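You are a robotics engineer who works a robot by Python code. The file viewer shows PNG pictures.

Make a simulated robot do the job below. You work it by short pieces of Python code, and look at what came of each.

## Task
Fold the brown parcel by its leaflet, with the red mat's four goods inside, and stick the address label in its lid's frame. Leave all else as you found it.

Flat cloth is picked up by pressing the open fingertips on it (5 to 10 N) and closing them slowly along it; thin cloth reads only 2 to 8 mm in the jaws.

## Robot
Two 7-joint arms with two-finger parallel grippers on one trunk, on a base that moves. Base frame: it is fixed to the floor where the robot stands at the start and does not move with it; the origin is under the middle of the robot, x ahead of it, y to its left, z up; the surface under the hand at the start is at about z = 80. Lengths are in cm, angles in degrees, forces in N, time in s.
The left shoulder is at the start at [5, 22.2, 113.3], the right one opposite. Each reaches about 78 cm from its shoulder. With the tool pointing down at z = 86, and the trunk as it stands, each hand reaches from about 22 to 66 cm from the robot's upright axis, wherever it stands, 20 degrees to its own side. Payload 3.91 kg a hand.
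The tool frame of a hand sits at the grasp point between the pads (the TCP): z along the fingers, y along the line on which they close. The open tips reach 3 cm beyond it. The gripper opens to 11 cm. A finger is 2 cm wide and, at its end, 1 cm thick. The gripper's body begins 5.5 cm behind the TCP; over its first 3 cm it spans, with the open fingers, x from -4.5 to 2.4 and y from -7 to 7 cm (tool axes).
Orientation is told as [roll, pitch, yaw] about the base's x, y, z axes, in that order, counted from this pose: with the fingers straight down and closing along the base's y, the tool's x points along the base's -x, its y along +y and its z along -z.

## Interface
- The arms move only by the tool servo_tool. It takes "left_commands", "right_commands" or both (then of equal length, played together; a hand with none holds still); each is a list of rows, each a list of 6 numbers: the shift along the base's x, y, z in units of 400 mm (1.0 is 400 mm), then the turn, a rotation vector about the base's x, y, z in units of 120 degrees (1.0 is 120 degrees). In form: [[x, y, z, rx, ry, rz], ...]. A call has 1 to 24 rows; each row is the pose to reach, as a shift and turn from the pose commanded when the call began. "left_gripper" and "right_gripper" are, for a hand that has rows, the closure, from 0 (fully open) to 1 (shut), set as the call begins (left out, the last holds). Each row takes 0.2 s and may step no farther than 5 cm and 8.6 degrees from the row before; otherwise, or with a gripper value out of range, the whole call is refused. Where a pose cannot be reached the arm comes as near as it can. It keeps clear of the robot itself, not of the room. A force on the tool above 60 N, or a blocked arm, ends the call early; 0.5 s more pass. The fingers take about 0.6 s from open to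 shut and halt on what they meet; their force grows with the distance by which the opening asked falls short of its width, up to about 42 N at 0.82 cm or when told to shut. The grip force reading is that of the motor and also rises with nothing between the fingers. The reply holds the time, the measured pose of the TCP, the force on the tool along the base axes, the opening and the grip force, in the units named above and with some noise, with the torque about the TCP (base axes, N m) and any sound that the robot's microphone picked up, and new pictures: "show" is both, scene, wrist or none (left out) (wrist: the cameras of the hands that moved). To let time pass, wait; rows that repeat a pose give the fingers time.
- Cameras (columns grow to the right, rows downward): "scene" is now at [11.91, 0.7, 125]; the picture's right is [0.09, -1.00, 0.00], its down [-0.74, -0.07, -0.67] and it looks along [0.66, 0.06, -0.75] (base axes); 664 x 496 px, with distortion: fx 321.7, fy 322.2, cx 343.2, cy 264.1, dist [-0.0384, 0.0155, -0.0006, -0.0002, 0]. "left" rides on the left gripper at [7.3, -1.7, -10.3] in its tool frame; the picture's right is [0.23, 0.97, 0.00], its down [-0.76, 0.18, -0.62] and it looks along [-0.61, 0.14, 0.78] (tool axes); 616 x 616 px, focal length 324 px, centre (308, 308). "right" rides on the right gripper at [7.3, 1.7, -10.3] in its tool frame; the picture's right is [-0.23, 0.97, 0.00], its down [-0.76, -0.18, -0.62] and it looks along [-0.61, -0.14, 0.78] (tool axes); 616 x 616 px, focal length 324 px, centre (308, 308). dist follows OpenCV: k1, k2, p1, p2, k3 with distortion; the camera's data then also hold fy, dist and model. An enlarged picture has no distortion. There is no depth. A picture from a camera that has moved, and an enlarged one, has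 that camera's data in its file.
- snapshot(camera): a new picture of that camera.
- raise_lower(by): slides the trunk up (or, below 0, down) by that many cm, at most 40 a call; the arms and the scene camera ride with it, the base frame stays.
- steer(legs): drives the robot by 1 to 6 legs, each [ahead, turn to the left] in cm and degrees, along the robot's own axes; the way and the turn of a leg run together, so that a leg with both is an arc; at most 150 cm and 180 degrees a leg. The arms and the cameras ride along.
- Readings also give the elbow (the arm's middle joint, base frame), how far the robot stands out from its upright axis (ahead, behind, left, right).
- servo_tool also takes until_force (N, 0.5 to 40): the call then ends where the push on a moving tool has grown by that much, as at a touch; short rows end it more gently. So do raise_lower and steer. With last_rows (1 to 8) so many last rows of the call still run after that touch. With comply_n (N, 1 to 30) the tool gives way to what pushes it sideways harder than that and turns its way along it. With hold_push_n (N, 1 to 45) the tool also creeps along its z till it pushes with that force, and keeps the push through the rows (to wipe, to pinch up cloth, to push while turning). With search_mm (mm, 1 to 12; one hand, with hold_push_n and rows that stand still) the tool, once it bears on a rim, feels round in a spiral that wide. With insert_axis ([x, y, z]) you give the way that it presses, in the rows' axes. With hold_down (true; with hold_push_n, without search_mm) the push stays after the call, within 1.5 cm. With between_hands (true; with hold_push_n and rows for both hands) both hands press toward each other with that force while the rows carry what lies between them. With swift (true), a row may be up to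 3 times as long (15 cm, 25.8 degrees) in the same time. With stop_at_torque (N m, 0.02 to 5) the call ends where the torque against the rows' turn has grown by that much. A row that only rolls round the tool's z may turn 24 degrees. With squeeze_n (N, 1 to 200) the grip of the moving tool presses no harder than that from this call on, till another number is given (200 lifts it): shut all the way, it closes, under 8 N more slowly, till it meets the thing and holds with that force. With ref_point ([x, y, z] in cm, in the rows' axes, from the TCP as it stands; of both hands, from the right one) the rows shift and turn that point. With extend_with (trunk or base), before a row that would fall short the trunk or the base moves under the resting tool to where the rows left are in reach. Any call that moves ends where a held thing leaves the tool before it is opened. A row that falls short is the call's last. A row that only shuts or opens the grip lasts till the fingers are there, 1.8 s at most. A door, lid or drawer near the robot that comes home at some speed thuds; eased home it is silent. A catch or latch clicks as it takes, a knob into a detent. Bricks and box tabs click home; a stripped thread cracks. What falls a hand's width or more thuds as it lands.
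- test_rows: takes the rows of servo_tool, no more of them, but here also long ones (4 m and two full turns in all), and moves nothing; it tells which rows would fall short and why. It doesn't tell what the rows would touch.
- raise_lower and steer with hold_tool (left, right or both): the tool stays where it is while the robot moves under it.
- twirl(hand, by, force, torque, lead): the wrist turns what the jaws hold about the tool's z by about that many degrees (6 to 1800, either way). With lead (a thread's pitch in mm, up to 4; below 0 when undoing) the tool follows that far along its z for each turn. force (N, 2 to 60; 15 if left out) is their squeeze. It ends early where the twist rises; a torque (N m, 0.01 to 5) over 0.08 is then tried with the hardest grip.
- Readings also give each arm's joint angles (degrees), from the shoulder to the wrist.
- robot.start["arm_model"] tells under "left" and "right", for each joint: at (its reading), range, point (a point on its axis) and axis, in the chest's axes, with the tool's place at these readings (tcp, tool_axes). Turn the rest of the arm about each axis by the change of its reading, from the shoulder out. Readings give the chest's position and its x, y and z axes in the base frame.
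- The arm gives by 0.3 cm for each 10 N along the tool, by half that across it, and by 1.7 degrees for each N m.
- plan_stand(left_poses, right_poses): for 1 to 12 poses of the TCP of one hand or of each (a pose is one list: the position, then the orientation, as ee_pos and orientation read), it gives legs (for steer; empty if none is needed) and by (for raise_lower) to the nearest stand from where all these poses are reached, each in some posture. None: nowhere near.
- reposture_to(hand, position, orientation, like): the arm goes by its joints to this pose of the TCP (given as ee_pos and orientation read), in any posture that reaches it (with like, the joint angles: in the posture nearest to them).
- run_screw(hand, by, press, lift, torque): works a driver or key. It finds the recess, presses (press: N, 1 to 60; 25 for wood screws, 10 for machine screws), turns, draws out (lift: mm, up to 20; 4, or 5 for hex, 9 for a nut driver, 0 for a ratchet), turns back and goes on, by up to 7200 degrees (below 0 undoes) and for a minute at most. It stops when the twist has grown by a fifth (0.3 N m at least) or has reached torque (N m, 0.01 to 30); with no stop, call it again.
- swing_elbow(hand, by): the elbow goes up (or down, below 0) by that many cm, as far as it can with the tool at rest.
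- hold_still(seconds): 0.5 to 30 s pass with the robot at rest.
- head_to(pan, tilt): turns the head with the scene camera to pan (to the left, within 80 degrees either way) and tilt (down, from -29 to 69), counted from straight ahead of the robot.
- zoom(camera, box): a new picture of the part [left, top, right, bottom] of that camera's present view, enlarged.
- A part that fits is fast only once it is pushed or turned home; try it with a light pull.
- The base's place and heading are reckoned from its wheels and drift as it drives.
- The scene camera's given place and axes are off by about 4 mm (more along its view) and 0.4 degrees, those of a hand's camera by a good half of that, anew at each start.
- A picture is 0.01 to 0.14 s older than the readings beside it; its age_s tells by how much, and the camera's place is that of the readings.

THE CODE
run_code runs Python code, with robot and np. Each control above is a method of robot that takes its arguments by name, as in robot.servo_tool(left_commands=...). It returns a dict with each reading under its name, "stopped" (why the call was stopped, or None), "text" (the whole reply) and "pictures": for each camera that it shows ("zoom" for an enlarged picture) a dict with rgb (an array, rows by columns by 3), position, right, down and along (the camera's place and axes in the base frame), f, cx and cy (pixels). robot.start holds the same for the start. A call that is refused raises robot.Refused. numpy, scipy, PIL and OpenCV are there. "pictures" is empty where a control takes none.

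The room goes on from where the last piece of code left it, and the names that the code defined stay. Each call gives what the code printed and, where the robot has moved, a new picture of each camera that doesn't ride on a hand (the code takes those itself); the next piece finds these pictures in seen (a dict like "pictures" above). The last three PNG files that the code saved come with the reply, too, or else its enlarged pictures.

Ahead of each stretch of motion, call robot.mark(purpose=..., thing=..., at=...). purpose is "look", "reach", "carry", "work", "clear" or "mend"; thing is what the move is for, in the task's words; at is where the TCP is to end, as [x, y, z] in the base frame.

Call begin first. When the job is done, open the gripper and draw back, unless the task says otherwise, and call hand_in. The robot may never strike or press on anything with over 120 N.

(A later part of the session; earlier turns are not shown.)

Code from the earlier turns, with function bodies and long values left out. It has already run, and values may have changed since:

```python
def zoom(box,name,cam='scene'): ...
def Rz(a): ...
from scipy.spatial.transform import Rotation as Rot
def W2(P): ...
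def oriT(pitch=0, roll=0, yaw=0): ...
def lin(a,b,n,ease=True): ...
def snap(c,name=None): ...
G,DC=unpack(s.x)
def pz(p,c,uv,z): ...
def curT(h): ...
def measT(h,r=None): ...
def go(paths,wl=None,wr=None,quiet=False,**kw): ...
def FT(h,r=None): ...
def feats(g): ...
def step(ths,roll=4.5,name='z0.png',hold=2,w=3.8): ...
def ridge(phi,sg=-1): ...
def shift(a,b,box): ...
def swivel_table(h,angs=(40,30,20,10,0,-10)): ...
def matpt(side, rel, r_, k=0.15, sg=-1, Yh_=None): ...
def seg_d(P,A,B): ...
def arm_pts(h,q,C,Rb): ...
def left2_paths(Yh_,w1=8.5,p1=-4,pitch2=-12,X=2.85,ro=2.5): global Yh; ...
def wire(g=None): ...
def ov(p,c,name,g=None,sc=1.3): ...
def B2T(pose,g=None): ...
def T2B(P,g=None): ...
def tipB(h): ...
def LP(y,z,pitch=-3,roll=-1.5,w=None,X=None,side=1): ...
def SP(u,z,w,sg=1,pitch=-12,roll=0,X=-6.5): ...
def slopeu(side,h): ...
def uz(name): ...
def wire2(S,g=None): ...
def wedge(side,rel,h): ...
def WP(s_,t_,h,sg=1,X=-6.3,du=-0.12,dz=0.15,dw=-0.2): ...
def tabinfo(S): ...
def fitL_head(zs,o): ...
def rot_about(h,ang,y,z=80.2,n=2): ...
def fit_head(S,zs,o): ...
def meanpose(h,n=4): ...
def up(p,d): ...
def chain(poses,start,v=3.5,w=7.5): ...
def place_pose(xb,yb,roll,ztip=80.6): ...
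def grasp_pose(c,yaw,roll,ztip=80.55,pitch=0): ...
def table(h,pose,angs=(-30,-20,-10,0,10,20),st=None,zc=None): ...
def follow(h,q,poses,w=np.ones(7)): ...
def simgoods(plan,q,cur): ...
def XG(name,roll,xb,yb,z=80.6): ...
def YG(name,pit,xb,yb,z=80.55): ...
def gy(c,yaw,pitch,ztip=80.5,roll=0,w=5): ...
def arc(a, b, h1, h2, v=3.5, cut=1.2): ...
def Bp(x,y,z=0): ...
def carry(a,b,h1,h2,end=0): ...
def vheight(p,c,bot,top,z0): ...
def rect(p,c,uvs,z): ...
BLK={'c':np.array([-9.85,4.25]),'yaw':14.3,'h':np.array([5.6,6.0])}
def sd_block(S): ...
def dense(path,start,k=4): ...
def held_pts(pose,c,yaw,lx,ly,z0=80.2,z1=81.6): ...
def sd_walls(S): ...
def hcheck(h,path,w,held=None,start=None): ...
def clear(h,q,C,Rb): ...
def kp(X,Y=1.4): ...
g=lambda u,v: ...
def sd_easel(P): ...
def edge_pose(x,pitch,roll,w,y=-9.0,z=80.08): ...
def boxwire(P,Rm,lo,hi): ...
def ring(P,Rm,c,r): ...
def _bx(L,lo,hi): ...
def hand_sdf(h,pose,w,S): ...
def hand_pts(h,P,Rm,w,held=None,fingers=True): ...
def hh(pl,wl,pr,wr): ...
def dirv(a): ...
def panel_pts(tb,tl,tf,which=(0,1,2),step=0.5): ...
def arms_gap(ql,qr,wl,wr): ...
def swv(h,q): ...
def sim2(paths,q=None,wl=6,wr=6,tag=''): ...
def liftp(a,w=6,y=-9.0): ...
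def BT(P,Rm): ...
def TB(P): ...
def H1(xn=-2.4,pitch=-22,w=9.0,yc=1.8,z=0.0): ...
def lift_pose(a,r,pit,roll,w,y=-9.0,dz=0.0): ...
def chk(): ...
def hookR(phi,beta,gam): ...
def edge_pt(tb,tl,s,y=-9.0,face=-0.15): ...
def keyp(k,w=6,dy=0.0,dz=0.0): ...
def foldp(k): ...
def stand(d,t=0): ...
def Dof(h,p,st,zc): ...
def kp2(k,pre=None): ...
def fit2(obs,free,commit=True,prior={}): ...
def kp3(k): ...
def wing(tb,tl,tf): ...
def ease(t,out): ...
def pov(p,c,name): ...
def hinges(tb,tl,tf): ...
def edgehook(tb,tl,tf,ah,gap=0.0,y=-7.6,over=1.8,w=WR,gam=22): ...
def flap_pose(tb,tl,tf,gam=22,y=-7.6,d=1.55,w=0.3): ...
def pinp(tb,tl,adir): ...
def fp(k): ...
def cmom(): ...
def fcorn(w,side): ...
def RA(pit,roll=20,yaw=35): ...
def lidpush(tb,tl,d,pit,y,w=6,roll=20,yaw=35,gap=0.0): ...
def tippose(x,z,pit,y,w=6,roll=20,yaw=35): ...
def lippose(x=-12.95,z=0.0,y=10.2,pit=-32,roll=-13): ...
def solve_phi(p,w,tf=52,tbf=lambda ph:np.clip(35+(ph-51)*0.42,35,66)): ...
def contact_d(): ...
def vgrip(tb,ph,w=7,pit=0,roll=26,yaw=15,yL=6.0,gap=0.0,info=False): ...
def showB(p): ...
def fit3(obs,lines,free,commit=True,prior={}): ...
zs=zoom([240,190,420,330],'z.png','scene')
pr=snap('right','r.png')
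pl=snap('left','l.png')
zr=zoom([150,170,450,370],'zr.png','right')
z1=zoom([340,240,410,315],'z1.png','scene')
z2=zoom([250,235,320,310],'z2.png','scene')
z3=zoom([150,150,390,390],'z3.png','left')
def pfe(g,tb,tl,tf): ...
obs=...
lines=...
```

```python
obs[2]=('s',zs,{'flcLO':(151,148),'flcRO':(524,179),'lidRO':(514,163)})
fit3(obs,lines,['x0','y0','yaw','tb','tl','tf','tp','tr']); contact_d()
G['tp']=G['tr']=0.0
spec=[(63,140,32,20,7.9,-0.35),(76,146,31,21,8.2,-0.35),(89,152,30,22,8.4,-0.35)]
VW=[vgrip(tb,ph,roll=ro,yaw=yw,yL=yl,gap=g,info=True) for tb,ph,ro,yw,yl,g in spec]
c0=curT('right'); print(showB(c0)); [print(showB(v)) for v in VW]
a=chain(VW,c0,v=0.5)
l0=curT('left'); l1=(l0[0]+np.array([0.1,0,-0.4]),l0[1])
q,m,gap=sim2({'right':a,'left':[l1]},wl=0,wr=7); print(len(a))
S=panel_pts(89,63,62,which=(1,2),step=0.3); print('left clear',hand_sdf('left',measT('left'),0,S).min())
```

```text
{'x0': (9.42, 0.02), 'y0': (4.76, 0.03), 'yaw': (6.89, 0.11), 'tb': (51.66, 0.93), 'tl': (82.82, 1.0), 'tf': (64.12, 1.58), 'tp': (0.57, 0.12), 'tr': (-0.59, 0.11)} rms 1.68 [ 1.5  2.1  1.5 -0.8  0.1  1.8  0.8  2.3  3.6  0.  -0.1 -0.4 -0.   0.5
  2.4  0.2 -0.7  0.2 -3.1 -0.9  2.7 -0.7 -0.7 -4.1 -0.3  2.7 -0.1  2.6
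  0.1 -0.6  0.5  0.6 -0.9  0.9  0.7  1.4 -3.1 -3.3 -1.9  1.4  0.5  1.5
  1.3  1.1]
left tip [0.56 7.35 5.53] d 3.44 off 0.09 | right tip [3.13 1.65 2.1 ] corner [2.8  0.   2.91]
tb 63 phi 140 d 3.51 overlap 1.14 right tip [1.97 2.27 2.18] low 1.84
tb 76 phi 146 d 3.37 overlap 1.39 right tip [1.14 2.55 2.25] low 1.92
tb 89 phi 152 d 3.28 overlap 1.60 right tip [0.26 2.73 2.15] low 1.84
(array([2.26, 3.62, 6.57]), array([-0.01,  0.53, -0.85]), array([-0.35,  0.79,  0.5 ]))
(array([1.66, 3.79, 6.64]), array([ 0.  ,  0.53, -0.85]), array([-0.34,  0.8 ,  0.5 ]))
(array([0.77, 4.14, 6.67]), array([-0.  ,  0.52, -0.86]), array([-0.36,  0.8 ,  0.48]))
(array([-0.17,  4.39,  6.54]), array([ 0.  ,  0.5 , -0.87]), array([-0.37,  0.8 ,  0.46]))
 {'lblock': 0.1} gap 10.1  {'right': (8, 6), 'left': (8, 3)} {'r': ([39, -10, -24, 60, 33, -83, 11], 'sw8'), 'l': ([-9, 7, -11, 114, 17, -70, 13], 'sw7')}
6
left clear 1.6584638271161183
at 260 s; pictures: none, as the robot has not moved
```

```python
robot.mark(purpose='work',thing="close the parcel's lid, step 6",at=list(W2(VW[-1][0])))
r=go({'right':a,'left':[l1]},wr=7)
print(FT('right'),FT('left'))
zs=zoom([240,190,420,330],'z.png','scene'); pr=snap('right','r.png'); pl=snap('left','l.png')
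def wallM():
    F,M=FT('right'); Rb=Rz(G['yaw']); F=F@Rb; M=M@Rb*100; P=TB(measT('right')[0])
    f=lambda o: M[1]+np.cross(P-o,F)[1]
    h=hinges(G['tb'],G['tl'],0)
    print('Fbox',F.round(1),'M back %.1f lidhinge %.1f front %.1f'%(f(h[0]),f(h[1]),f(np.array([-13,0,-.3]))))
wallM()
```

```text
right T [ 8.94  8.69 86.96] o [27.3, -11.6, -12.4] F [ 7.7 -1.5  1.1] w 7.06 g 2.0 q [39.0, -9.0, -24.0, 60.0, 33.0, -83.0, 10.0] elb [-13. -19. 101.]
left T [-5.5  14.13 83.12] o [-21.2, -30.1, -20.4] F [-5.6  1.2 21.8] w 0.0 g 31.2 q [-10.0, 8.0, -11.0, 116.0, 17.0, -71.0, 13.0] elb [-44.  18.  93.]
stopped None t 261.6 []
(array([ 7.66, -1.52,  1.1 ]), array([-0.131, -0.299,  0.1  ])) (array([-5.57,  1.15, 21.8 ]), array([ 0.075, -0.029,  0.01 ]))
Fbox [ 7.4 -2.4  1.1] M back 22.6 lidhinge 2.5 front 9.0
at 262 s; pictures: scene, z.png, r.png, l.png
```

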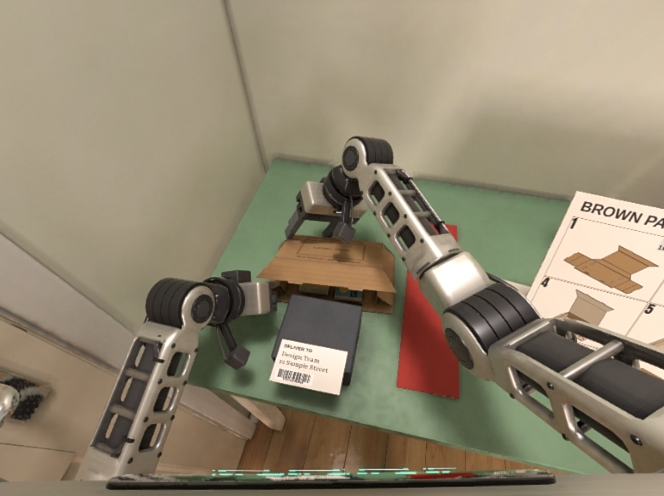

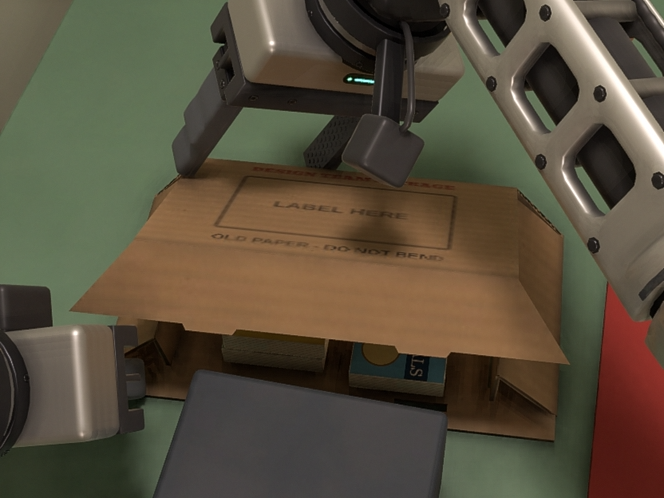

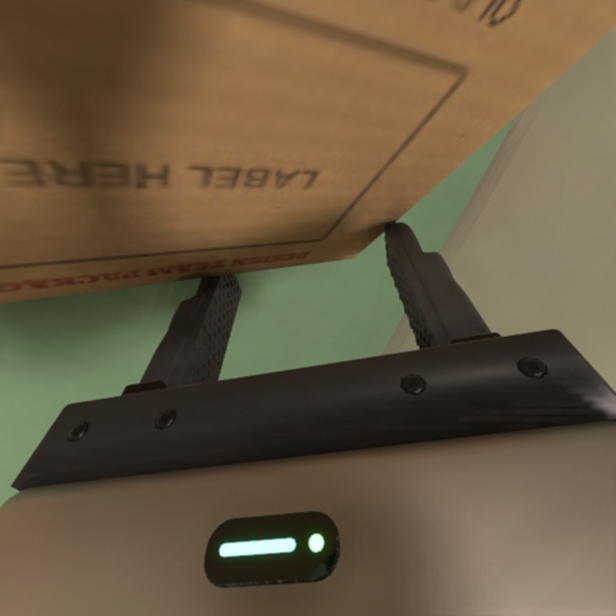

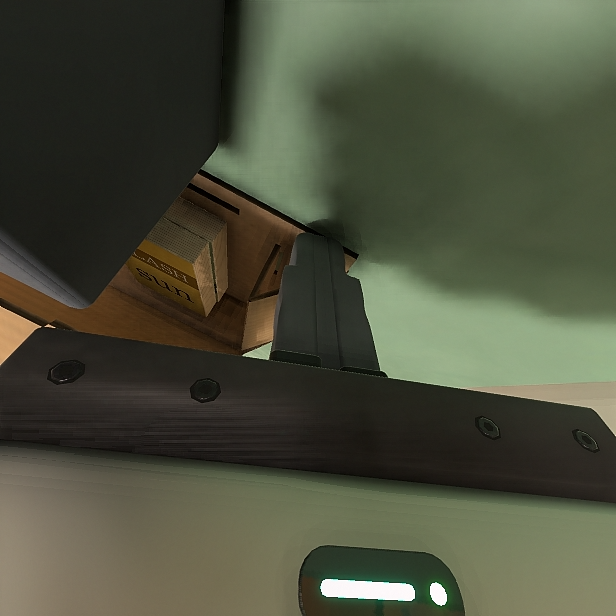

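```python
zr=zoom([150,170,450,370],'zr.png','right')
z2=zoom([270,215,330,260],'z2.png','scene')
z1=zoom([355,230,415,320],'z1.png','scene')
obs=[('s',zs,{'frontR':(554,438),'flapLO':(69,311),'flapRO':(571,364),'lidLO':(212,160),'lidRO':(515,188),'t3LO':(186,330),'t2LO':(233,335),'t2RO':(398,352),'t3RO':(448,358)}),
     ('l',pl,{'frontL':(356,259)})]
lines=[('r',pr,('lidLO','lidRO'),[(0,305),(180,280),(345,260)]),('r',pr,('lidLO','flcLO'),[(430,193),(614,28)]),
       ('s',zs,('frontL','frontR'),[(150,396),(186,400),(450,428)]),('l',pl,('frontL','frontR'),[(198,175),(302,231)])]
fit3(obs,lines,['x0','y0','yaw','tb','tl','tf']); contact_d(); wallM()
```

```text
{'x0': (9.43, 0.03), 'y0': (4.34, 0.03), 'yaw': (5.32, 0.1), 'tb': (92.56, 0.54), 'tl': (57.1, 0.62), 'tf': (57.89, 2.04)} rms 2.44 [  2.8   2.2  -0.1  -0.1   0.9   0.9 -10.4  -3.6   4.3  -1.1   0.8   0.1
  -1.8  -0.1   3.    1.1  -1.    0.2  -1.5   0.9  -1.    1.   -0.1   0.1
  -0.9   0.8   0.8  -0.5  -0.5   0.2]
left tip [-2.41  8.33  5.44] d 3.11 off -0.01 | right tip [0.5  2.67 2.24] corner [0.2  0.   3.75]
Fbox [ 7.5 -2.2  1.1] M back 22.7 lidhinge -6.8 front 9.0
at 262 s; pictures: zr.png, z2.png, z1.png
```

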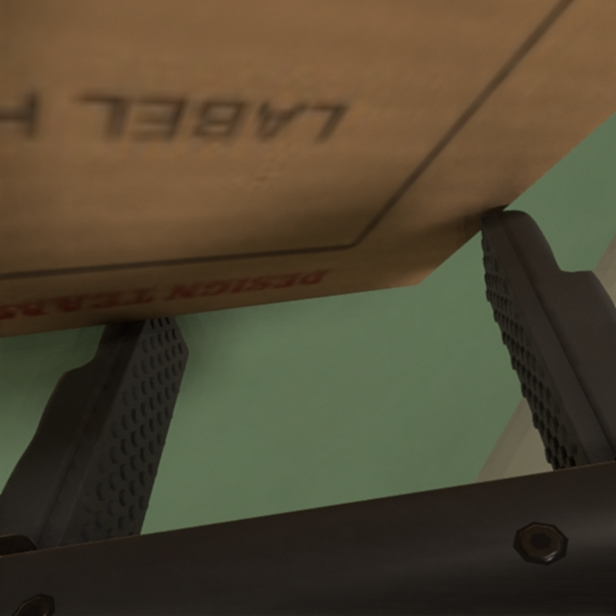

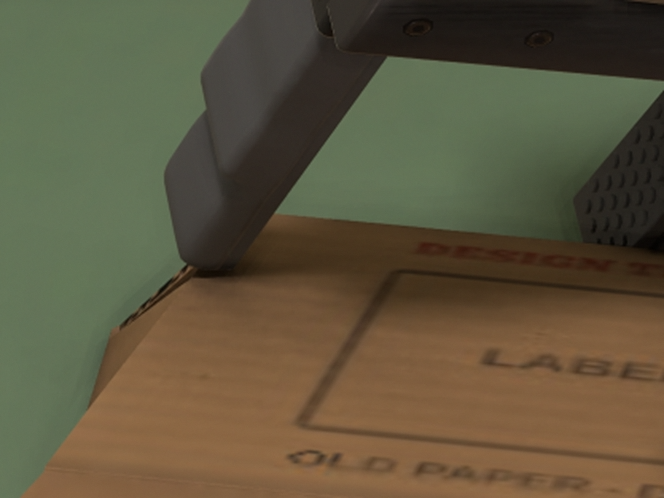

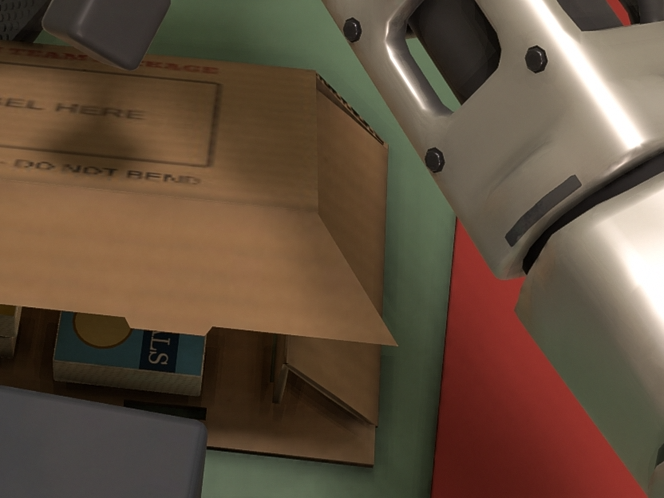

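```python
obs[0][2].pop('lidLO',None)
fit3(obs,lines,['x0','y0','yaw','tb','tl','tf'],prior={'tb':(90,1)}); contact_d(); wallM()
pov(zs,'s','o1.png')
# block's far top corners
for uv in [(196,371),(447,412)]:
    p=pz(zs,'s',uv,87.2); print(np.round(p,2),TB(p).round(2))
print(BLK)
for ph in (150,154,157,160,165,170,175,180):
    S=panel_pts(90,ph-90,G['tf'],which=(1,2),step=0.25); h=hinges(90,ph-90,G['tf'])
    print(ph,h[3].round(2),'left %.2f'%hand_sdf('left',measT('left'),0,S).min(),'block %.2f'%sd_block(S).min())
```

```text
{'x0': (9.41, 0.03), 'y0': (4.48, 0.03), 'yaw': (5.68, 0.11), 'tb': (92.24, 0.49), 'tl': (57.48, 0.56), 'tf': (61.11, 2.2)} rms 1.2 [ 2.   1.1 -0.2  1.2 -0.4 -0.1  2.3 -2.1  0.6  0.9 -2.   0.5  2.2  0.9
 -1.9 -0.3  0.3  0.7  0.3  1.3 -0.6 -0.6 -1.1 -0.   0.1 -0.1 -0.9 -0.6
  2.2]
left tip [-2.36  8.21  5.44] d 3.07 off 0.01 | right tip [0.52 2.53 2.24] corner [0.22 0.   3.75]
Fbox [ 7.5 -2.3  1.1] M back 22.7 lidhinge -6.7 front 9.0
[-5.99  8.35 87.2 ] [-14.94   5.38   6.86]
[-5.57 -3.35 87.2 ] [-15.68  -6.3    6.86]
{'c': array([-11. ,   2.3]), 'yaw': 0.5, 'h': array([5.6, 6. ])}
150 [-12.98   0.     7.81] left 2.09 block 1.69
154 [-13.24   0.     6.87] left 1.39 block 1.18
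157 [-13.38   0.     6.15] left 0.95 block 1.04
160 [-13.49   0.     5.43] left 0.52 block 0.93
165 [-13.58   0.     4.21] left -0.17 block 0.84
170 [-13.57   0.     3.  ] left -0.56 block 0.85
175 [-13.45   0.     1.79] left -0.45 block 0.97
180 [-13.22   0.     0.59] left -0.51 block 1.19
at 262 s; pictures: o1.png
```

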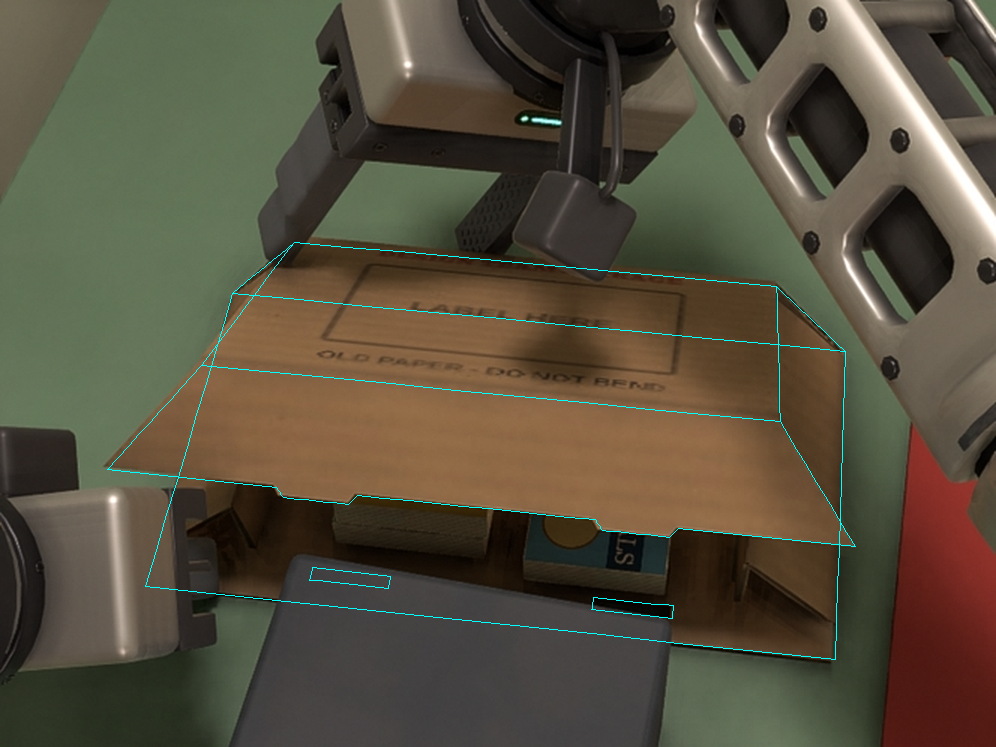

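```python
G['hx']=0.22; G['tl']=G['tb']+G['tl']-90; G['tb']=90.0
V1=vgrip(90,159,w=5.5,pit=-8,roll=30,yaw=22,yL=7.5,gap=-0.2,info=True)
V2=vgrip(90,180,w=5.5,pit=-8,roll=30,yaw=22,yL=7.5,gap=-0.2,info=True)
V3=vgrip(90,180,w=10,pit=0,roll=24,yaw=50,yL=7.5,gap=-0.2,info=True)
for v in (curT('right'),V1,V2,V3): print(showB(v))
a=chain([V1,V2,V3],curT('right'),v=0.5,w=4)
q,m,gap=sim2({'right':a},wl=0,wr=5.5)
for ph,v,w in ((159,V1,5.5),(180,V2,5.5),(180,V3,10)):
    S=panel_pts(90,ph-90,60,which=(1,2),step=0.3); d=hand_sdf('right',v,w,S); L=(S-v[0])@v[1]; far=L[:,2]<-1
    print(ph,'min %.2f'%d.min(),'upper',d[far].min() if far.any() else None)
def LC(pose,w=0):
    return TB(np.array([[x,y,z] for x in (-.96,.96) for y,z in ((-1,2.6),(-.6,2.97),(.6,2.97),(1,2.6))])@pose[1].T+pose[0])
def flapf(x,z,y,pit=-31,roll=-18,yaw=0):
    Rm=oriT(pit,roll,yaw); C=np.array([[a_,b_,c_] for a_ in (-.96,.96) for b_,c_ in ((-1,2.6),(-.6,2.97),(.6,2.97),(1,2.6))])@Rm.T; c=C[C[:,0].argmax()]
    return BT(np.array([x,y,z])-c,Rm)
print(LC(measT('left')).round(2))
for x,z,y in [(-14.3,2.2,10.5),(-13.3,1.3,9.5),(-11.95,1.2,9.0),(-11.95,1.2,8.0)]:
    for pit,roll in ((-31,-18),(-31,-28),(-25,-25),(-36,-25)):
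        p=flapf(x,z,y,pit,roll); S,rr_=hand_pts('left',p[0],p[1],0)
        print((x,z,y,pit,roll),'block %.2f low %.2f'%((sd_block(S)-rr_).min(),LC(p)[:,2].min()),end=' '); sim2({'left':chain([p],curT('left'))},wl=0,wr=5.5)
```

```text
tb 90 phi 159 d 2.05 overlap 1.45 right tip [0.43 2.89 2.3 ] low 2.03
tb 90 phi 180 d 1.74 overlap 2.18 right tip [0.54 2.89 1.58] low 1.31
tb 90 phi 180 d 7.74 overlap 2.48 right tip [0.19 1.59 1.27] low 1.16
(array([-0.22,  4.67,  6.54]), array([-0.01,  0.5 , -0.87]), array([-0.39,  0.79,  0.46]))
(array([-0.14,  3.97,  6.3 ]), array([ 0.14,  0.5 , -0.86]), array([-0.37,  0.83,  0.42]))
(array([-0.02,  3.97,  5.57]), array([ 0.14,  0.5 , -0.86]), array([-0.37,  0.83,  0.42]))
(array([-3.05,  4.01,  5.6 ]), array([-0.  ,  0.41, -0.91]), array([-0.77,  0.59,  0.26]))
 {} gap 6.2  {'right': (8, 6)} {'r': ([37, -6, -34, 68, 34, -85, -7], 'sw17')}
159 min -0.05 upper 2.0416484042354526
180 min -0.03 upper 1.1999771581179575
180 min -0.05 upper 2.4155295413535582
[[-11.64   9.67   1.48]
 [-11.46   9.96   1.05]
 [-11.49  11.1    0.68]
 [-11.71  11.57   0.85]
 [-13.26   9.3    0.51]
 [-13.08   9.59   0.09]
 [-13.11  10.73  -0.28]
 [-13.33  11.2   -0.11]]
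(-14.3, 2.2, 10.5, -31, -18) block 2.46 low 0.89  {'lblock': 1.2} gap 11.3  {'left': (8, 4)} {'l': ([-13, 10, -10, 123, 20, -74, 12], 'sw10')}
(-14.3, 2.2, 10.5, -31, -28) block 3.56 low 0.76  {'lhandle': 2.6, 'lblock': 1.8} gap 11.3  {'left': (8, 4)} {'l': ([-14, 12, -5, 120, 34, -71, 10], 'sw14')}
(-14.3, 2.2, 10.5, -25, -25) block 3.97 low 0.96  {'lhandle': 2.1, 'lblock': 2.0} gap 11.3  {'left': (8, 5)} {'l': ([-10, 12, -6, 119, 32, -80, 11], 'sw14')}
(-14.3, 2.2, 10.5, -36, -25) block 2.56 low 0.67  {'lblock': 1.3} gap 11.3  {'left': (8, 3)} {'l': ([-18, 11, -6, 122, 28, -64, 10], 'sw12')}
(-13.3, 1.3, 9.5, -31, -18) block 1.35 low -0.01  {'lblock': 1.3} gap 11.6  {'left': (8, 3)} {'l': ([-12, 9, -11, 120, 18, -73, 12], 'sw8')}
(-13.3, 1.3, 9.5, -31, -28) block 2.30 low -0.14  {'lblock': 1.1} gap 11.0  {'left': (8, 4)} {'l': ([-13, 10, -6, 117, 32, -69, 10], 'sw12')}
(-13.3, 1.3, 9.5, -25, -25) block 2.73 low 0.06  {'lhandle': 2.4, 'lblock': 1.4} gap 11.0  {'left': (8, 5)} {'l': ([-8, 10, -8, 116, 30, -78, 11], 'sw12')}
(-13.3, 1.3, 9.5, -36, -25) block 1.31 low -0.23  {'lblock': 0.6, 'ltable': 2.8} gap 11.0  {'left': (8, 2)} {'l': ([-16, 9, -8, 119, 26, -63, 10], 'sw10')}
(-11.95, 1.2, 9.0, -31, -18) block 1.25 low -0.11  {'lblock': 1.2} gap 10.4  {'left': (8, 4)} {'l': ([-9, 8, -12, 117, 18, -73, 13], 'sw7')}
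(-11.95, 1.2, 9.0, -31, -28) block 2.01 low -0.24  {'lblock': 1.0, 'ltable': 2.9} gap 10.4  {'left': (8, 4)} {'l': ([-10, 9, -7, 115, 31, -69, 10], 'sw10')}
(-11.95, 1.2, 9.0, -25, -25) block 2.48 low -0.04  {'lhandle': 2.6, 'lblock': 1.2} gap 10.2  {'left': (8, 5)} {'l': ([-5, 9, -9, 114, 29, -79, 11], 'sw10')}
(-11.95, 1.2, 9.0, -36, -25) block 1.07 low -0.33  {'lblock': 0.5, 'ltable': 2.7} gap 10.4  {'left': (8, 2)} {'l': ([-13, 8, -9, 116, 25, -63, 10], 'sw8')}
(-11.95, 1.2, 8.0, -31, -18) block 0.80 low -0.11  {'lblock': 1.1} gap 9.8  {'left': (8, 2)} {'l': ([-9, 7, -13, 117, 16, -73, 13], 'sw5')}
(-11.95, 1.2, 8.0, -31, -28) block 1.68 low -0.24  {'lblock': 0.9, 'ltable': 2.9} gap 10.3  {'left': (8, 3)} {'l': ([-10, 8, -8, 115, 29, -69, 11], 'sw9')}
(-11.95, 1.2, 8.0, -25, -25) block 2.11 low -0.04  {'lblock': 1.1} gap 9.8  {'left': (8, 4)} {'l': ([-5, 8, -10, 114, 28, -78, 12], 'sw9')}
(-11.95, 1.2, 8.0, -36, -25) block 0.76 low -0.33  {'lblock': 0.5, 'ltable': 2.7} gap 10.3  {'left': (8, 1)} {'l': ([-13, 7, -10, 116, 23, -63, 11], 'sw6')}
at 262 s; pictures: none, as the robot has not moved
```

```python
robot.mark(purpose='work',thing="close the parcel's lid, step 6",at=list(W2(V1[0])))
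a=lin(curT('right'),V1,3,ease=False)
r=go({'right':a},wr=5.5)
G['tl']=69; wallM(); print(FT('left')); contact_d()
zs=zoom([240,190,420,330],'z.png','scene'); pr=snap('right','r.png'); pl=snap('left','l.png')
```

```text
right T [ 8.87  8.31 86.72] o [25.5, -17.4, -17.2] F [ 3.6 -0.   1.8] w 5.48 g 1.3 q [33.0, -8.0, -26.0, 70.0, 28.0, -79.0, 15.0] elb [-14. -20.  99.]
stopped None t 262.7 []
Fbox [ 3.6 -0.4  1.8] M back 15.4 lidhinge 1.3 front -7.9
(array([-6.25,  0.73, 20.4 ]), array([ 0.061, -0.028, -0.01 ]))
left tip [-1.66  7.37  4.67] d 2.09 off 0.03 | right tip [0.41 2.76 2.4 ] corner [0.22 0.   3.75]
at 263 s; pictures: scene, z.png, r.png, l.png
```

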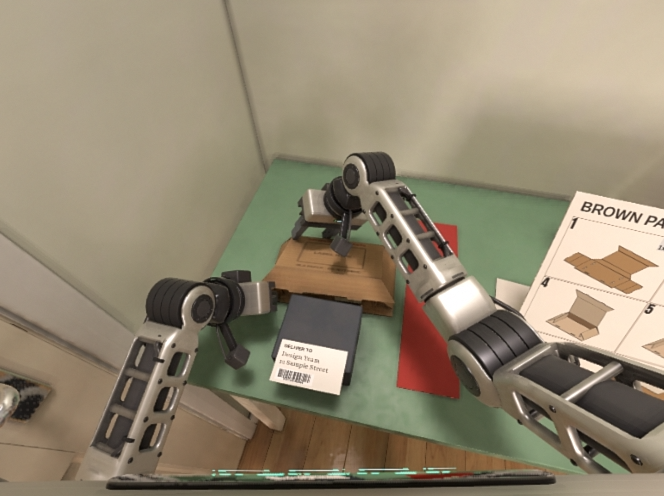

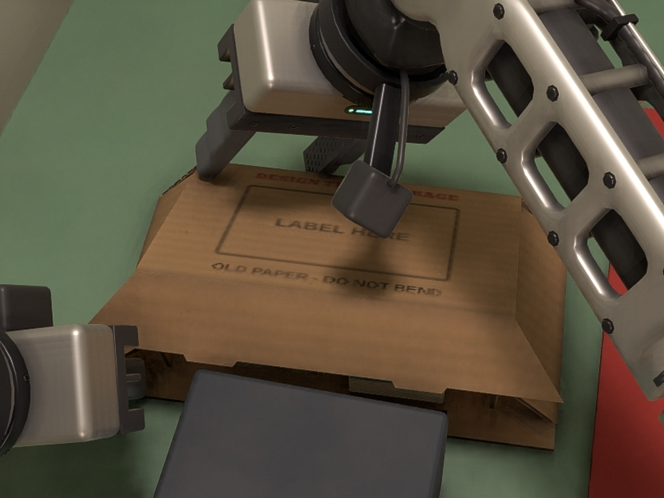

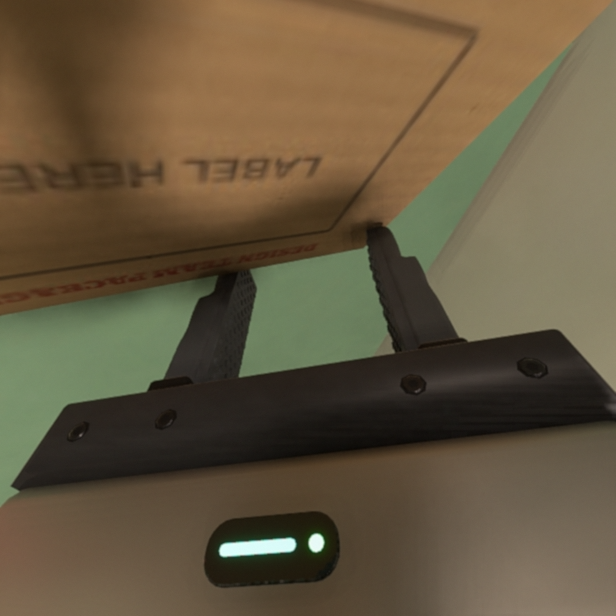

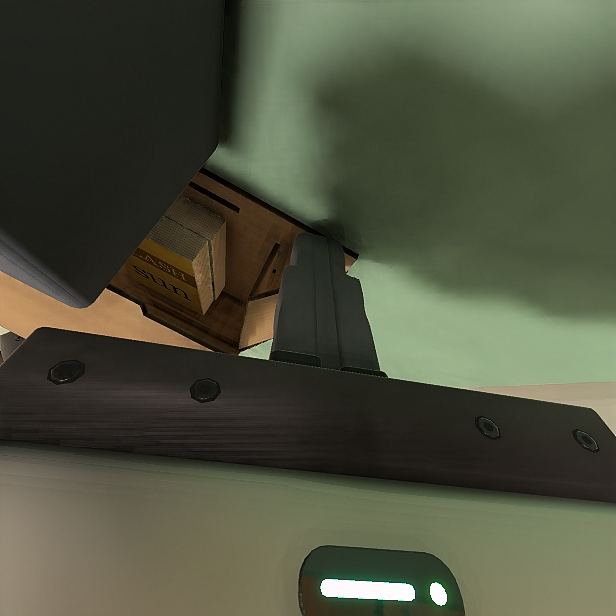

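```python
z1=zoom([355,230,415,320],'z1.png','scene'); z2=zoom([255,220,345,305],'z2.png','scene')
obs=[('s',zs,{'frontR':(554,447),'flapRO':(564,401),'lidRO':(520,196),'t3LO':(188,360),'t2LO':(233,366),'t2RO':(396,387),'t3RO':(443,392)}),
     ('l',pl,{'frontL':(356,259),'t2L':(146,313)})]
obs[1][2].pop('t2L')
lines=[('r',pr,('lidLO','lidRO'),[(0,315),(180,282),(360,249)]),('r',pr,('lidLO','flcLO'),[(420,196),(570,45)]),
       ('s',zs,('frontL','frontR'),[(150,397),(184,400),(450,435)]),('l',pl,('frontL','frontR'),[(200,173),(302,231)])]
fit3(obs,lines,['x0','y0','yaw','tb','tl','tf']); contact_d(); wallM()
pov(zs,'s','o1.png')
```

```text
{'x0': (9.21, 0.03), 'y0': (4.22, 0.03), 'yaw': (4.44, 0.12), 'tb': (94.01, 0.56), 'tl': (62.15, 0.65), 'tf': (66.49, 2.13)} rms 0.87 [ 1.3  0.6 -0.4 -0.2  1.5 -0.4  0.7  0.5 -1.3 -0.1  1.2 -0.4 -1.4 -0.
  0.8  1.5  1.  -0.1 -1.2  1.5 -0.4  0.6 -0.5  0.5  0.1 -0.9]
left tip [-1.61  7.58  4.67] d 1.80 off 0.07 | right tip [0.57 3.02 2.4 ] corner [-0.05  0.    3.74]
Fbox [ 3.6 -0.3  1.8] M back 15.2 lidhinge 0.6 front -8.1
at 263 s; pictures: z1.png, z2.png, o1.png
```

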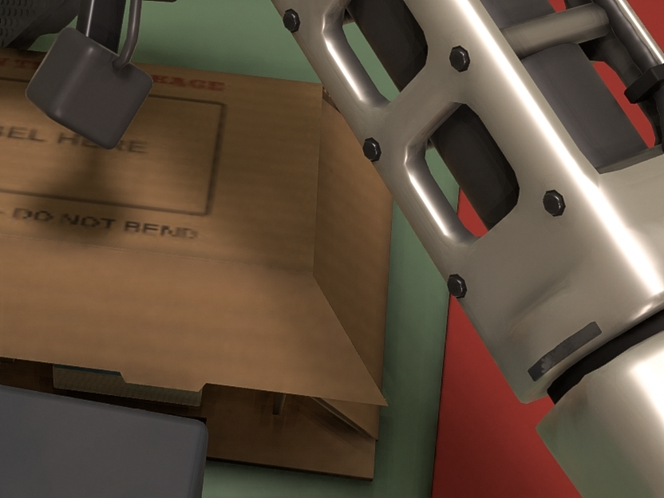

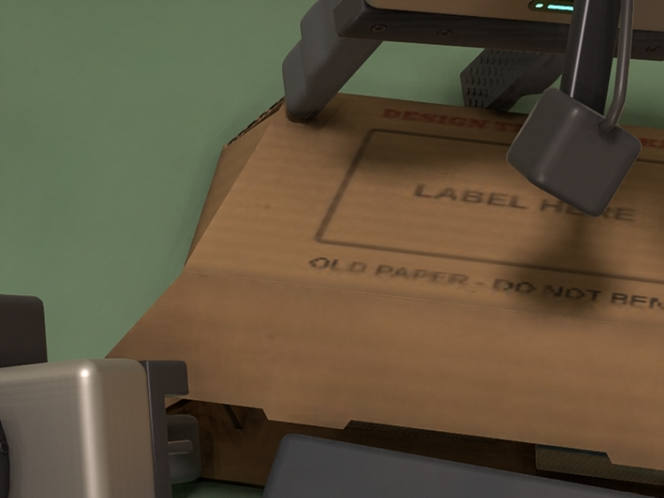

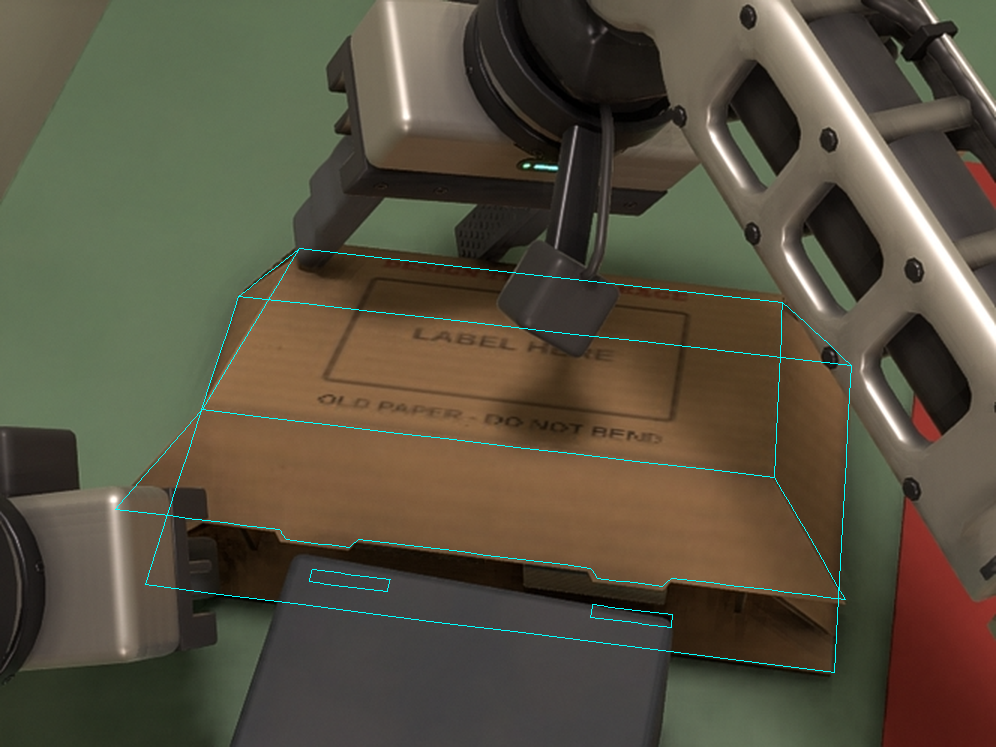

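```python
def rotB(pose,piv,rv,dP=(0,0,0)):
    # rotate a T pose about a box-frame pivot by a box-frame rotation vector (deg), then shift (box frame)
    Rb=Rz(G['yaw']); R_=Rb@Rot.from_rotvec(np.radians(rv)).as_matrix()@Rb.T; pv=BT(piv,np.eye(3))[0]
    return (pv+R_@(pose[0]-pv)+Rb@np.array(dP,float),R_@pose[1])
def tipsR(pose,w):
    C=TB(fcorn(w,1)@pose[1].T+pose[0]); D=TB(fcorn(w,-1)@pose[1].T+pose[0]); return C.round(2).tolist(),D[D[:,0].argmin()].round(2).tolist(),round(D[:,2].min(),2)
c0=curT('right')
A1=rotB(c0,(0.35,2.3,3.75),(0,0,-8),(0,0.1,-0.33))
A2=rotB(A1,(0.35,2.3,3.75),(0,0,0),(0.03,0,-0.55))
print(tipsR(c0,5.5)); print(tipsR(A1,5.5)); print(tipsR(A2,5.5))
a=lin(c0,A1,2,ease=False)+lin(A1,A2,2,ease=False)
q,m,gap=sim2({'right':a},wl=0,wr=5.5)
robot.mark(purpose='work',thing="close the parcel's lid, step 6",at=list(W2(A2[0])))
r=go({'right':a},wr=5.5)
wallM(); print(FT('left')); print(tipsR(measT('right'),5.5))
zs=zoom([240,190,420,330],'z.png','scene'); pr=snap('right','r.png'); pl=snap('left','l.png')
```

```text
([[0.17, 8.24, 5.2], [-0.05, 8.71, 5.44], [-0.26, 8.86, 5.92], [-1.58, 7.71, 4.63], [-1.8, 8.18, 4.87], [-2.01, 8.32, 5.35]], [0.58, 3.14, 2.3], np.float64(2.06))
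([[1.0, 8.31, 4.87], [0.84, 8.81, 5.11], [0.66, 8.98, 5.59], [-0.81, 8.02, 4.3], [-0.97, 8.52, 4.54], [-1.15, 8.69, 5.02]], [0.69, 3.2, 1.97], np.float64(1.73))
([[1.03, 8.31, 4.32], [0.87, 8.81, 4.56], [0.69, 8.98, 5.04], [-0.78, 8.02, 3.75], [-0.94, 8.52, 3.99], [-1.12, 8.69, 4.47]], [0.72, 3.2, 1.42], np.float64(1.18))
 {} gap 7.7  {'right': (8, 4)} {'r': ([31, -9, -26, 70, 22, -75, 23], 'sw6')}
right T [ 9.21  8.59 86.26] o [26.0, -17.6, -25.3] F [ 3.3 -0.3  7.3] w 5.48 g 0.5 q [32.0, -9.0, -26.0, 70.0, 23.0, -76.0, 23.0] elb [-15. -19.  98.]
stopped None t 263.7 []
Fbox [ 3.3 -0.5  7.3] M back 20.3 lidhinge 5.5 front -75.8
(array([-4.13,  0.65, 20.6 ]), array([ 0.057, -0.07 , -0.01 ]))
([[1.07, 8.33, 4.83], [0.91, 8.83, 5.07], [0.72, 9.0, 5.55], [-0.74, 8.04, 4.25], [-0.9, 8.53, 4.49], [-1.08, 8.7, 4.97]], [0.79, 3.23, 1.92], np.float64(1.69))
at 264 s; pictures: scene, z.png, r.png, l.png
```

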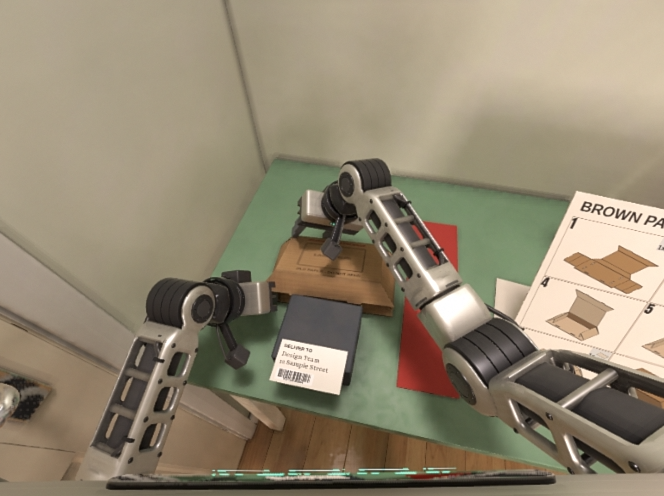

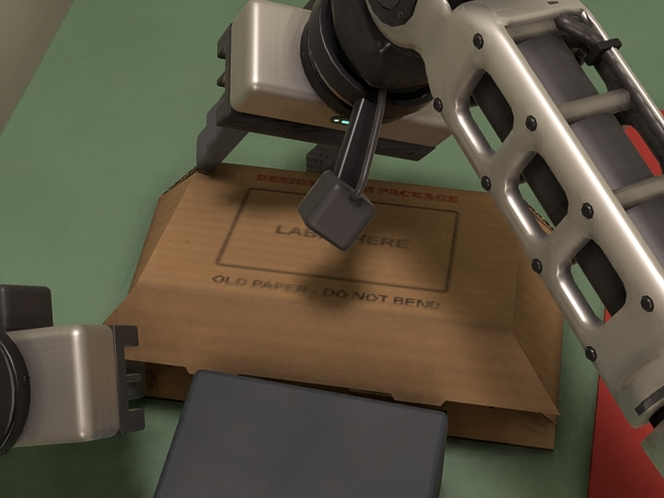

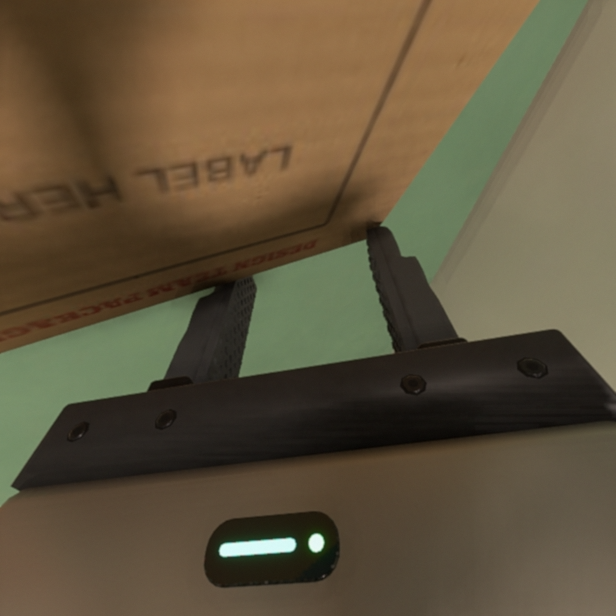

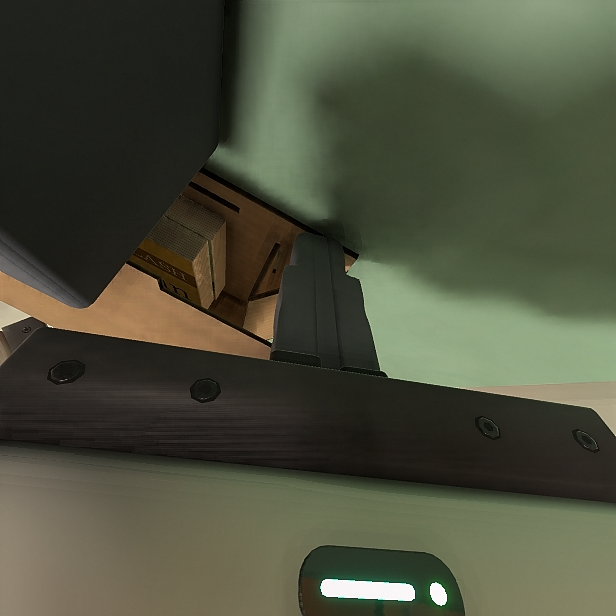

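```python
c0=curT('right'); l0=curT('left'); lm=measT('left')
B1=rotB(c0,(0,0,0),(0,0,0),(0,0,-0.4)); B2=rotB(c0,(0,0,0),(0,0,0),(0,0,-0.75))
L1=rotB(lm,(0,0,0),(0,0,0),(-0.15,0,0.1)); L2=flapf(-14.5,1.8,9.8,-31,-22)
ra=lin(c0,B1,2,ease=False)+lin(B1,B2,3,ease=False)
la=lin(l0,L1,2,ease=False)+lin(L1,L2,3,ease=False)
q,m,gap=sim2({'right':ra,'left':la},wl=0,wr=5.5); hcheck('left',la[1:],0,start=lm)
robot.mark(purpose='work',thing="close the parcel's lid, step 6",at=list(W2(B2[0])))
r=go({'right':ra,'left':la},wr=5.5)
wallM(); print(FT('left')); print(tipsR(measT('right'),5.5))
zs=zoom([240,190,420,330],'z.png','scene'); pr=snap('right','r.png'); pl=snap('left','l.png')
```

```text
{'lblock': 0.6} gap 7.6  {'right': (8, 4), 'left': (8, 3)} {'r': ([31, -9, -26, 69, 23, -74, 22], 'sw6'), 'l': ([-14, 11, -8, 121, 26, -72, 10], 'sw12')}
left hand: block 1.1 walls -0.1
right T [ 9.33  8.57 85.72] o [26.5, -17.6, -25.2] F [ 0.3 -2.2 13.2] w 5.51 g 0.9 q [32.0, -9.0, -26.0, 70.0, 23.0, -75.0, 22.0] elb [-15. -19.  98.]
left T [-8.48 13.99 83.94] o [-25.2, -28.3, -22.2] F [0.  0.1 0.1] w 0.0 g 31.6 q [-14.0, 11.0, -8.0, 121.0, 26.0, -72.0, 11.0] elb [-48.  19.  93.]
stopped None t 265.6 []
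Fbox [ 0.2 -2.2 13.2] M back 7.9 lidhinge 3.6 front -166.6
(array([0.01, 0.14, 0.1 ]), array([-0.02 ,  0.009, -0.02 ]))
([[1.16, 8.31, 4.32], [1.0, 8.8, 4.56], [0.81, 8.97, 5.05], [-0.65, 8.01, 3.74], [-0.81, 8.51, 3.98], [-0.99, 8.67, 4.47]], [0.9, 3.23, 1.37], np.float64(1.13))
at 266 s; pictures: scene, z.png, r.png, l.png
```

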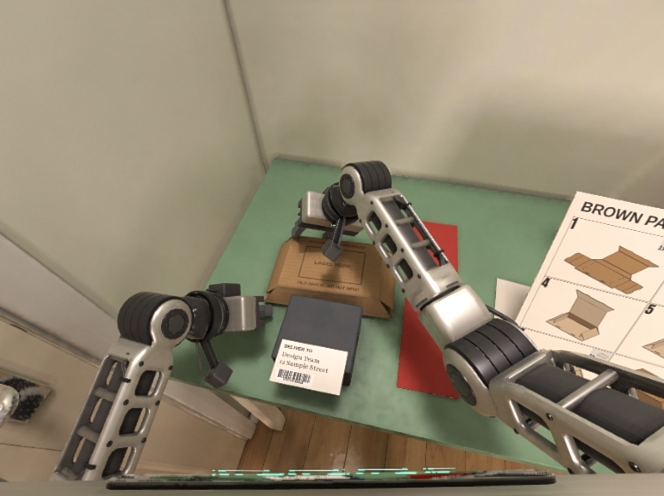

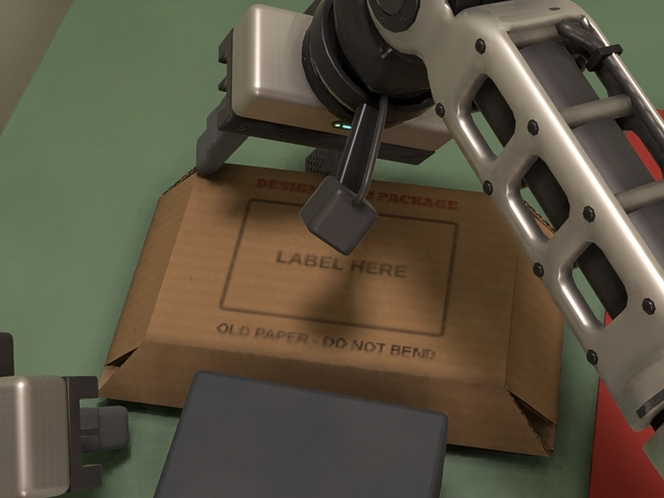

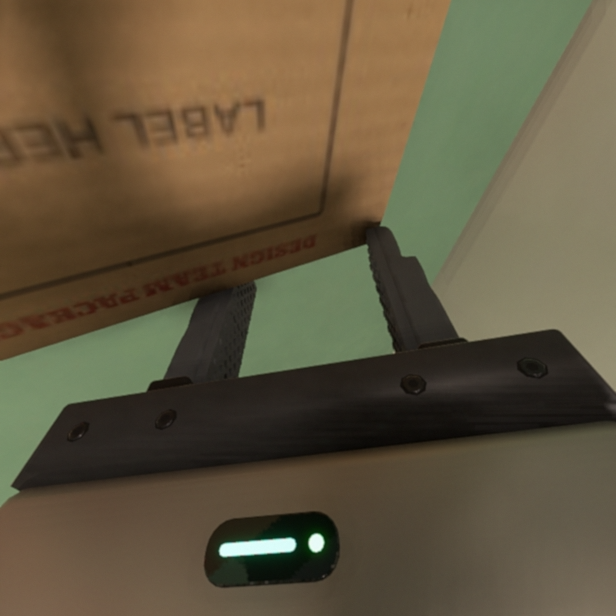

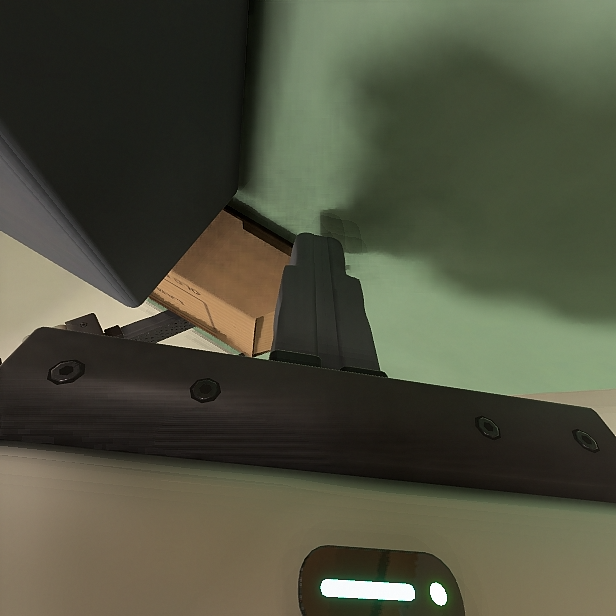

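```python
z3=zoom([140,170,340,370],'z3.png','left'); z2=zoom([255,255,315,310],'z2.png','scene'); z1=zoom([350,275,410,325],'z1.png','scene')
```

```text
at 266 s; pictures: z3.png, z2.png, z1.png
```

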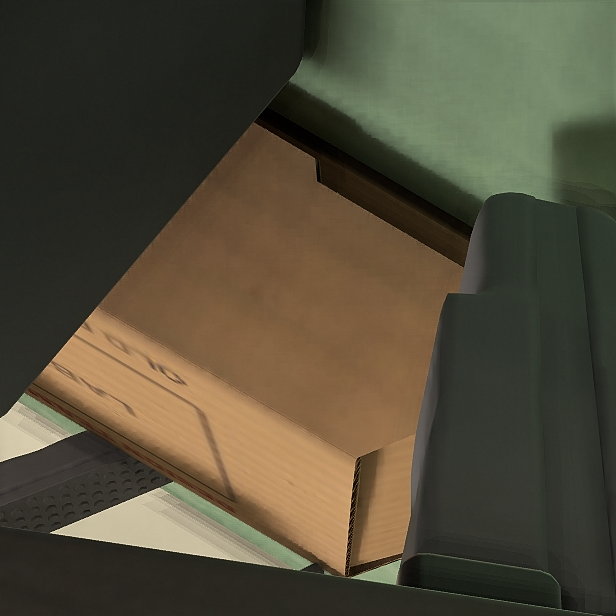

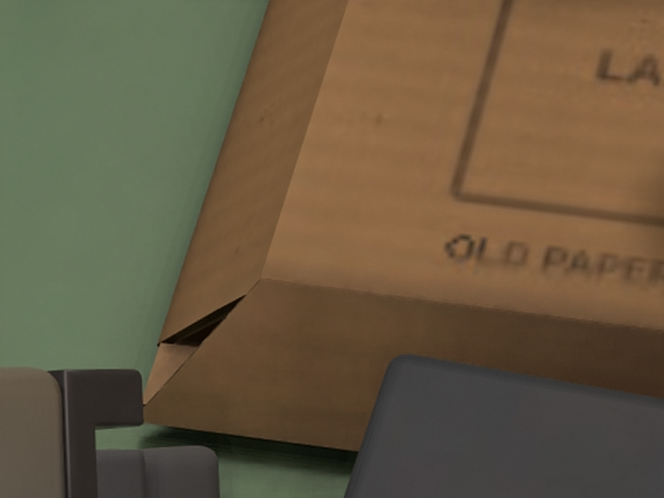

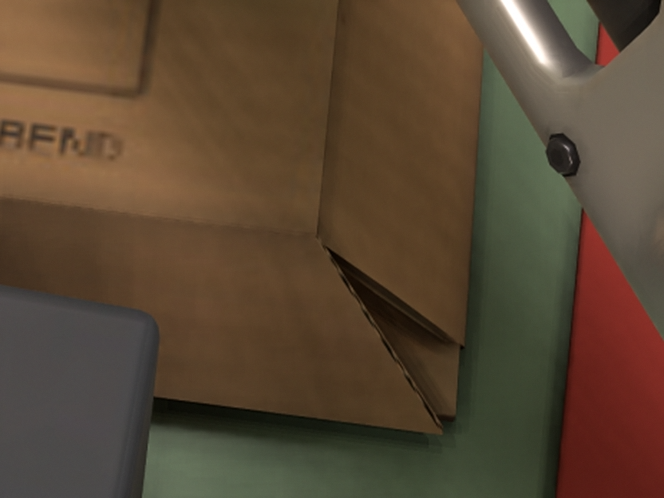

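```python
from PIL import Image
z4=zoom([210,190,300,280],'z4.png','left')
im=(np.clip((z4['rgb']/255.)**0.5,0,1)*255).astype(np.uint8); Image.fromarray(im).resize((924,924),Image.BICUBIC).save('z4b.png')
G['tl']=90
obs=[('s',z1,{'frontR':(456,416),'flapRO':(442,433),'flcRO':(318,236)}),('s',z2,{'flapLO':(143,423),'flcLO':(262,278)}),('s',zs,{'lidRO':(519,200)}),
     ('l',z3,{'t3LO':(316,158),'t4LO':(317,181),'flcLO':(357,457),'lidLO':(346,574)})]
lines=[('r',pr,('lidLO','lidRO'),[(0,360),(180,303),(360,245)]),('r',pr,('lidLO','flcLO'),[(385,205),(452,0)])]
fit3(obs,lines,['x0','y0','yaw','tb','tl','tf','H2','L2','F2'],commit=False)
fit3(obs,lines,['x0','y0','yaw','tb','tl','tf'])
print([h.round(2) for h in hinges(G['tb'],G['tl'],G['tf'])])
F=pfe(G,G['tb'],G['tl'],G['tf']); print({k:TB(F[k]).round(2) for k in ('t3L','t3LO','flapL','flapLO','flcL','flcLO')})
pov(z4,'l','o1.png')
```

```text
{'x0': (9.19, 0.07), 'y0': (4.13, 0.02), 'yaw': (4.02, 0.1), 'tb': (94.07, 1.31), 'tl': (83.74, 1.27), 'tf': (62.38, 1.19), 'H2': (3.67, 0.04), 'L2': (11.83, 0.07), 'F2': (3.57, 0.02)} rms 1.1 [ 1.   0.1 -0.1 -0.3  0.6  0.  -2.1 -1.6 -0.8 -0.8  3.2 -0.  -1.4 -0.6
  1.6  0.2 -0.3 -0.7  1.2 -0.3 -0.1 -0.3  0.5 -1.5 -0.4]
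{'x0': (9.48, 0.07), 'y0': (4.1, 0.02), 'yaw': (3.85, 0.09), 'tb': (100.42, 0.9), 'tl': (77.8, 0.95), 'tf': (65.3, 0.9)} rms 2.19 [ 1.4 -3.5 -0.2  0.7  0.6  2.1 -1.9 -1.6 -1.6  0.4  3.9  0.4 -0.  -1.9
  2.7 -1.3 -3.2  1.  -3.2  3.4  0.4  0.4  1.4 -4.  -3.3]
[array([ 0.22,  0.  , -0.16]), array([-0.49,  0.  ,  3.69]), array([-12.33,   0.  ,   4.06]), array([-13.94,   0.  ,   0.82])]
{'t3L': array([-13.94,   6.  ,   0.48]), 't3LO': array([-14.21,   6.  ,   0.62]), 'flapL': array([-13.81,  11.63,   0.75]), 'flapLO': array([-14.08,  11.63,   0.89]), 'flcL': array([-12.25,   9.03,   3.93]), 'flcLO': array([-12.41,   9.03,   4.19])}
at 266 s; pictures: z4.png, z4b.png, o1.png
```

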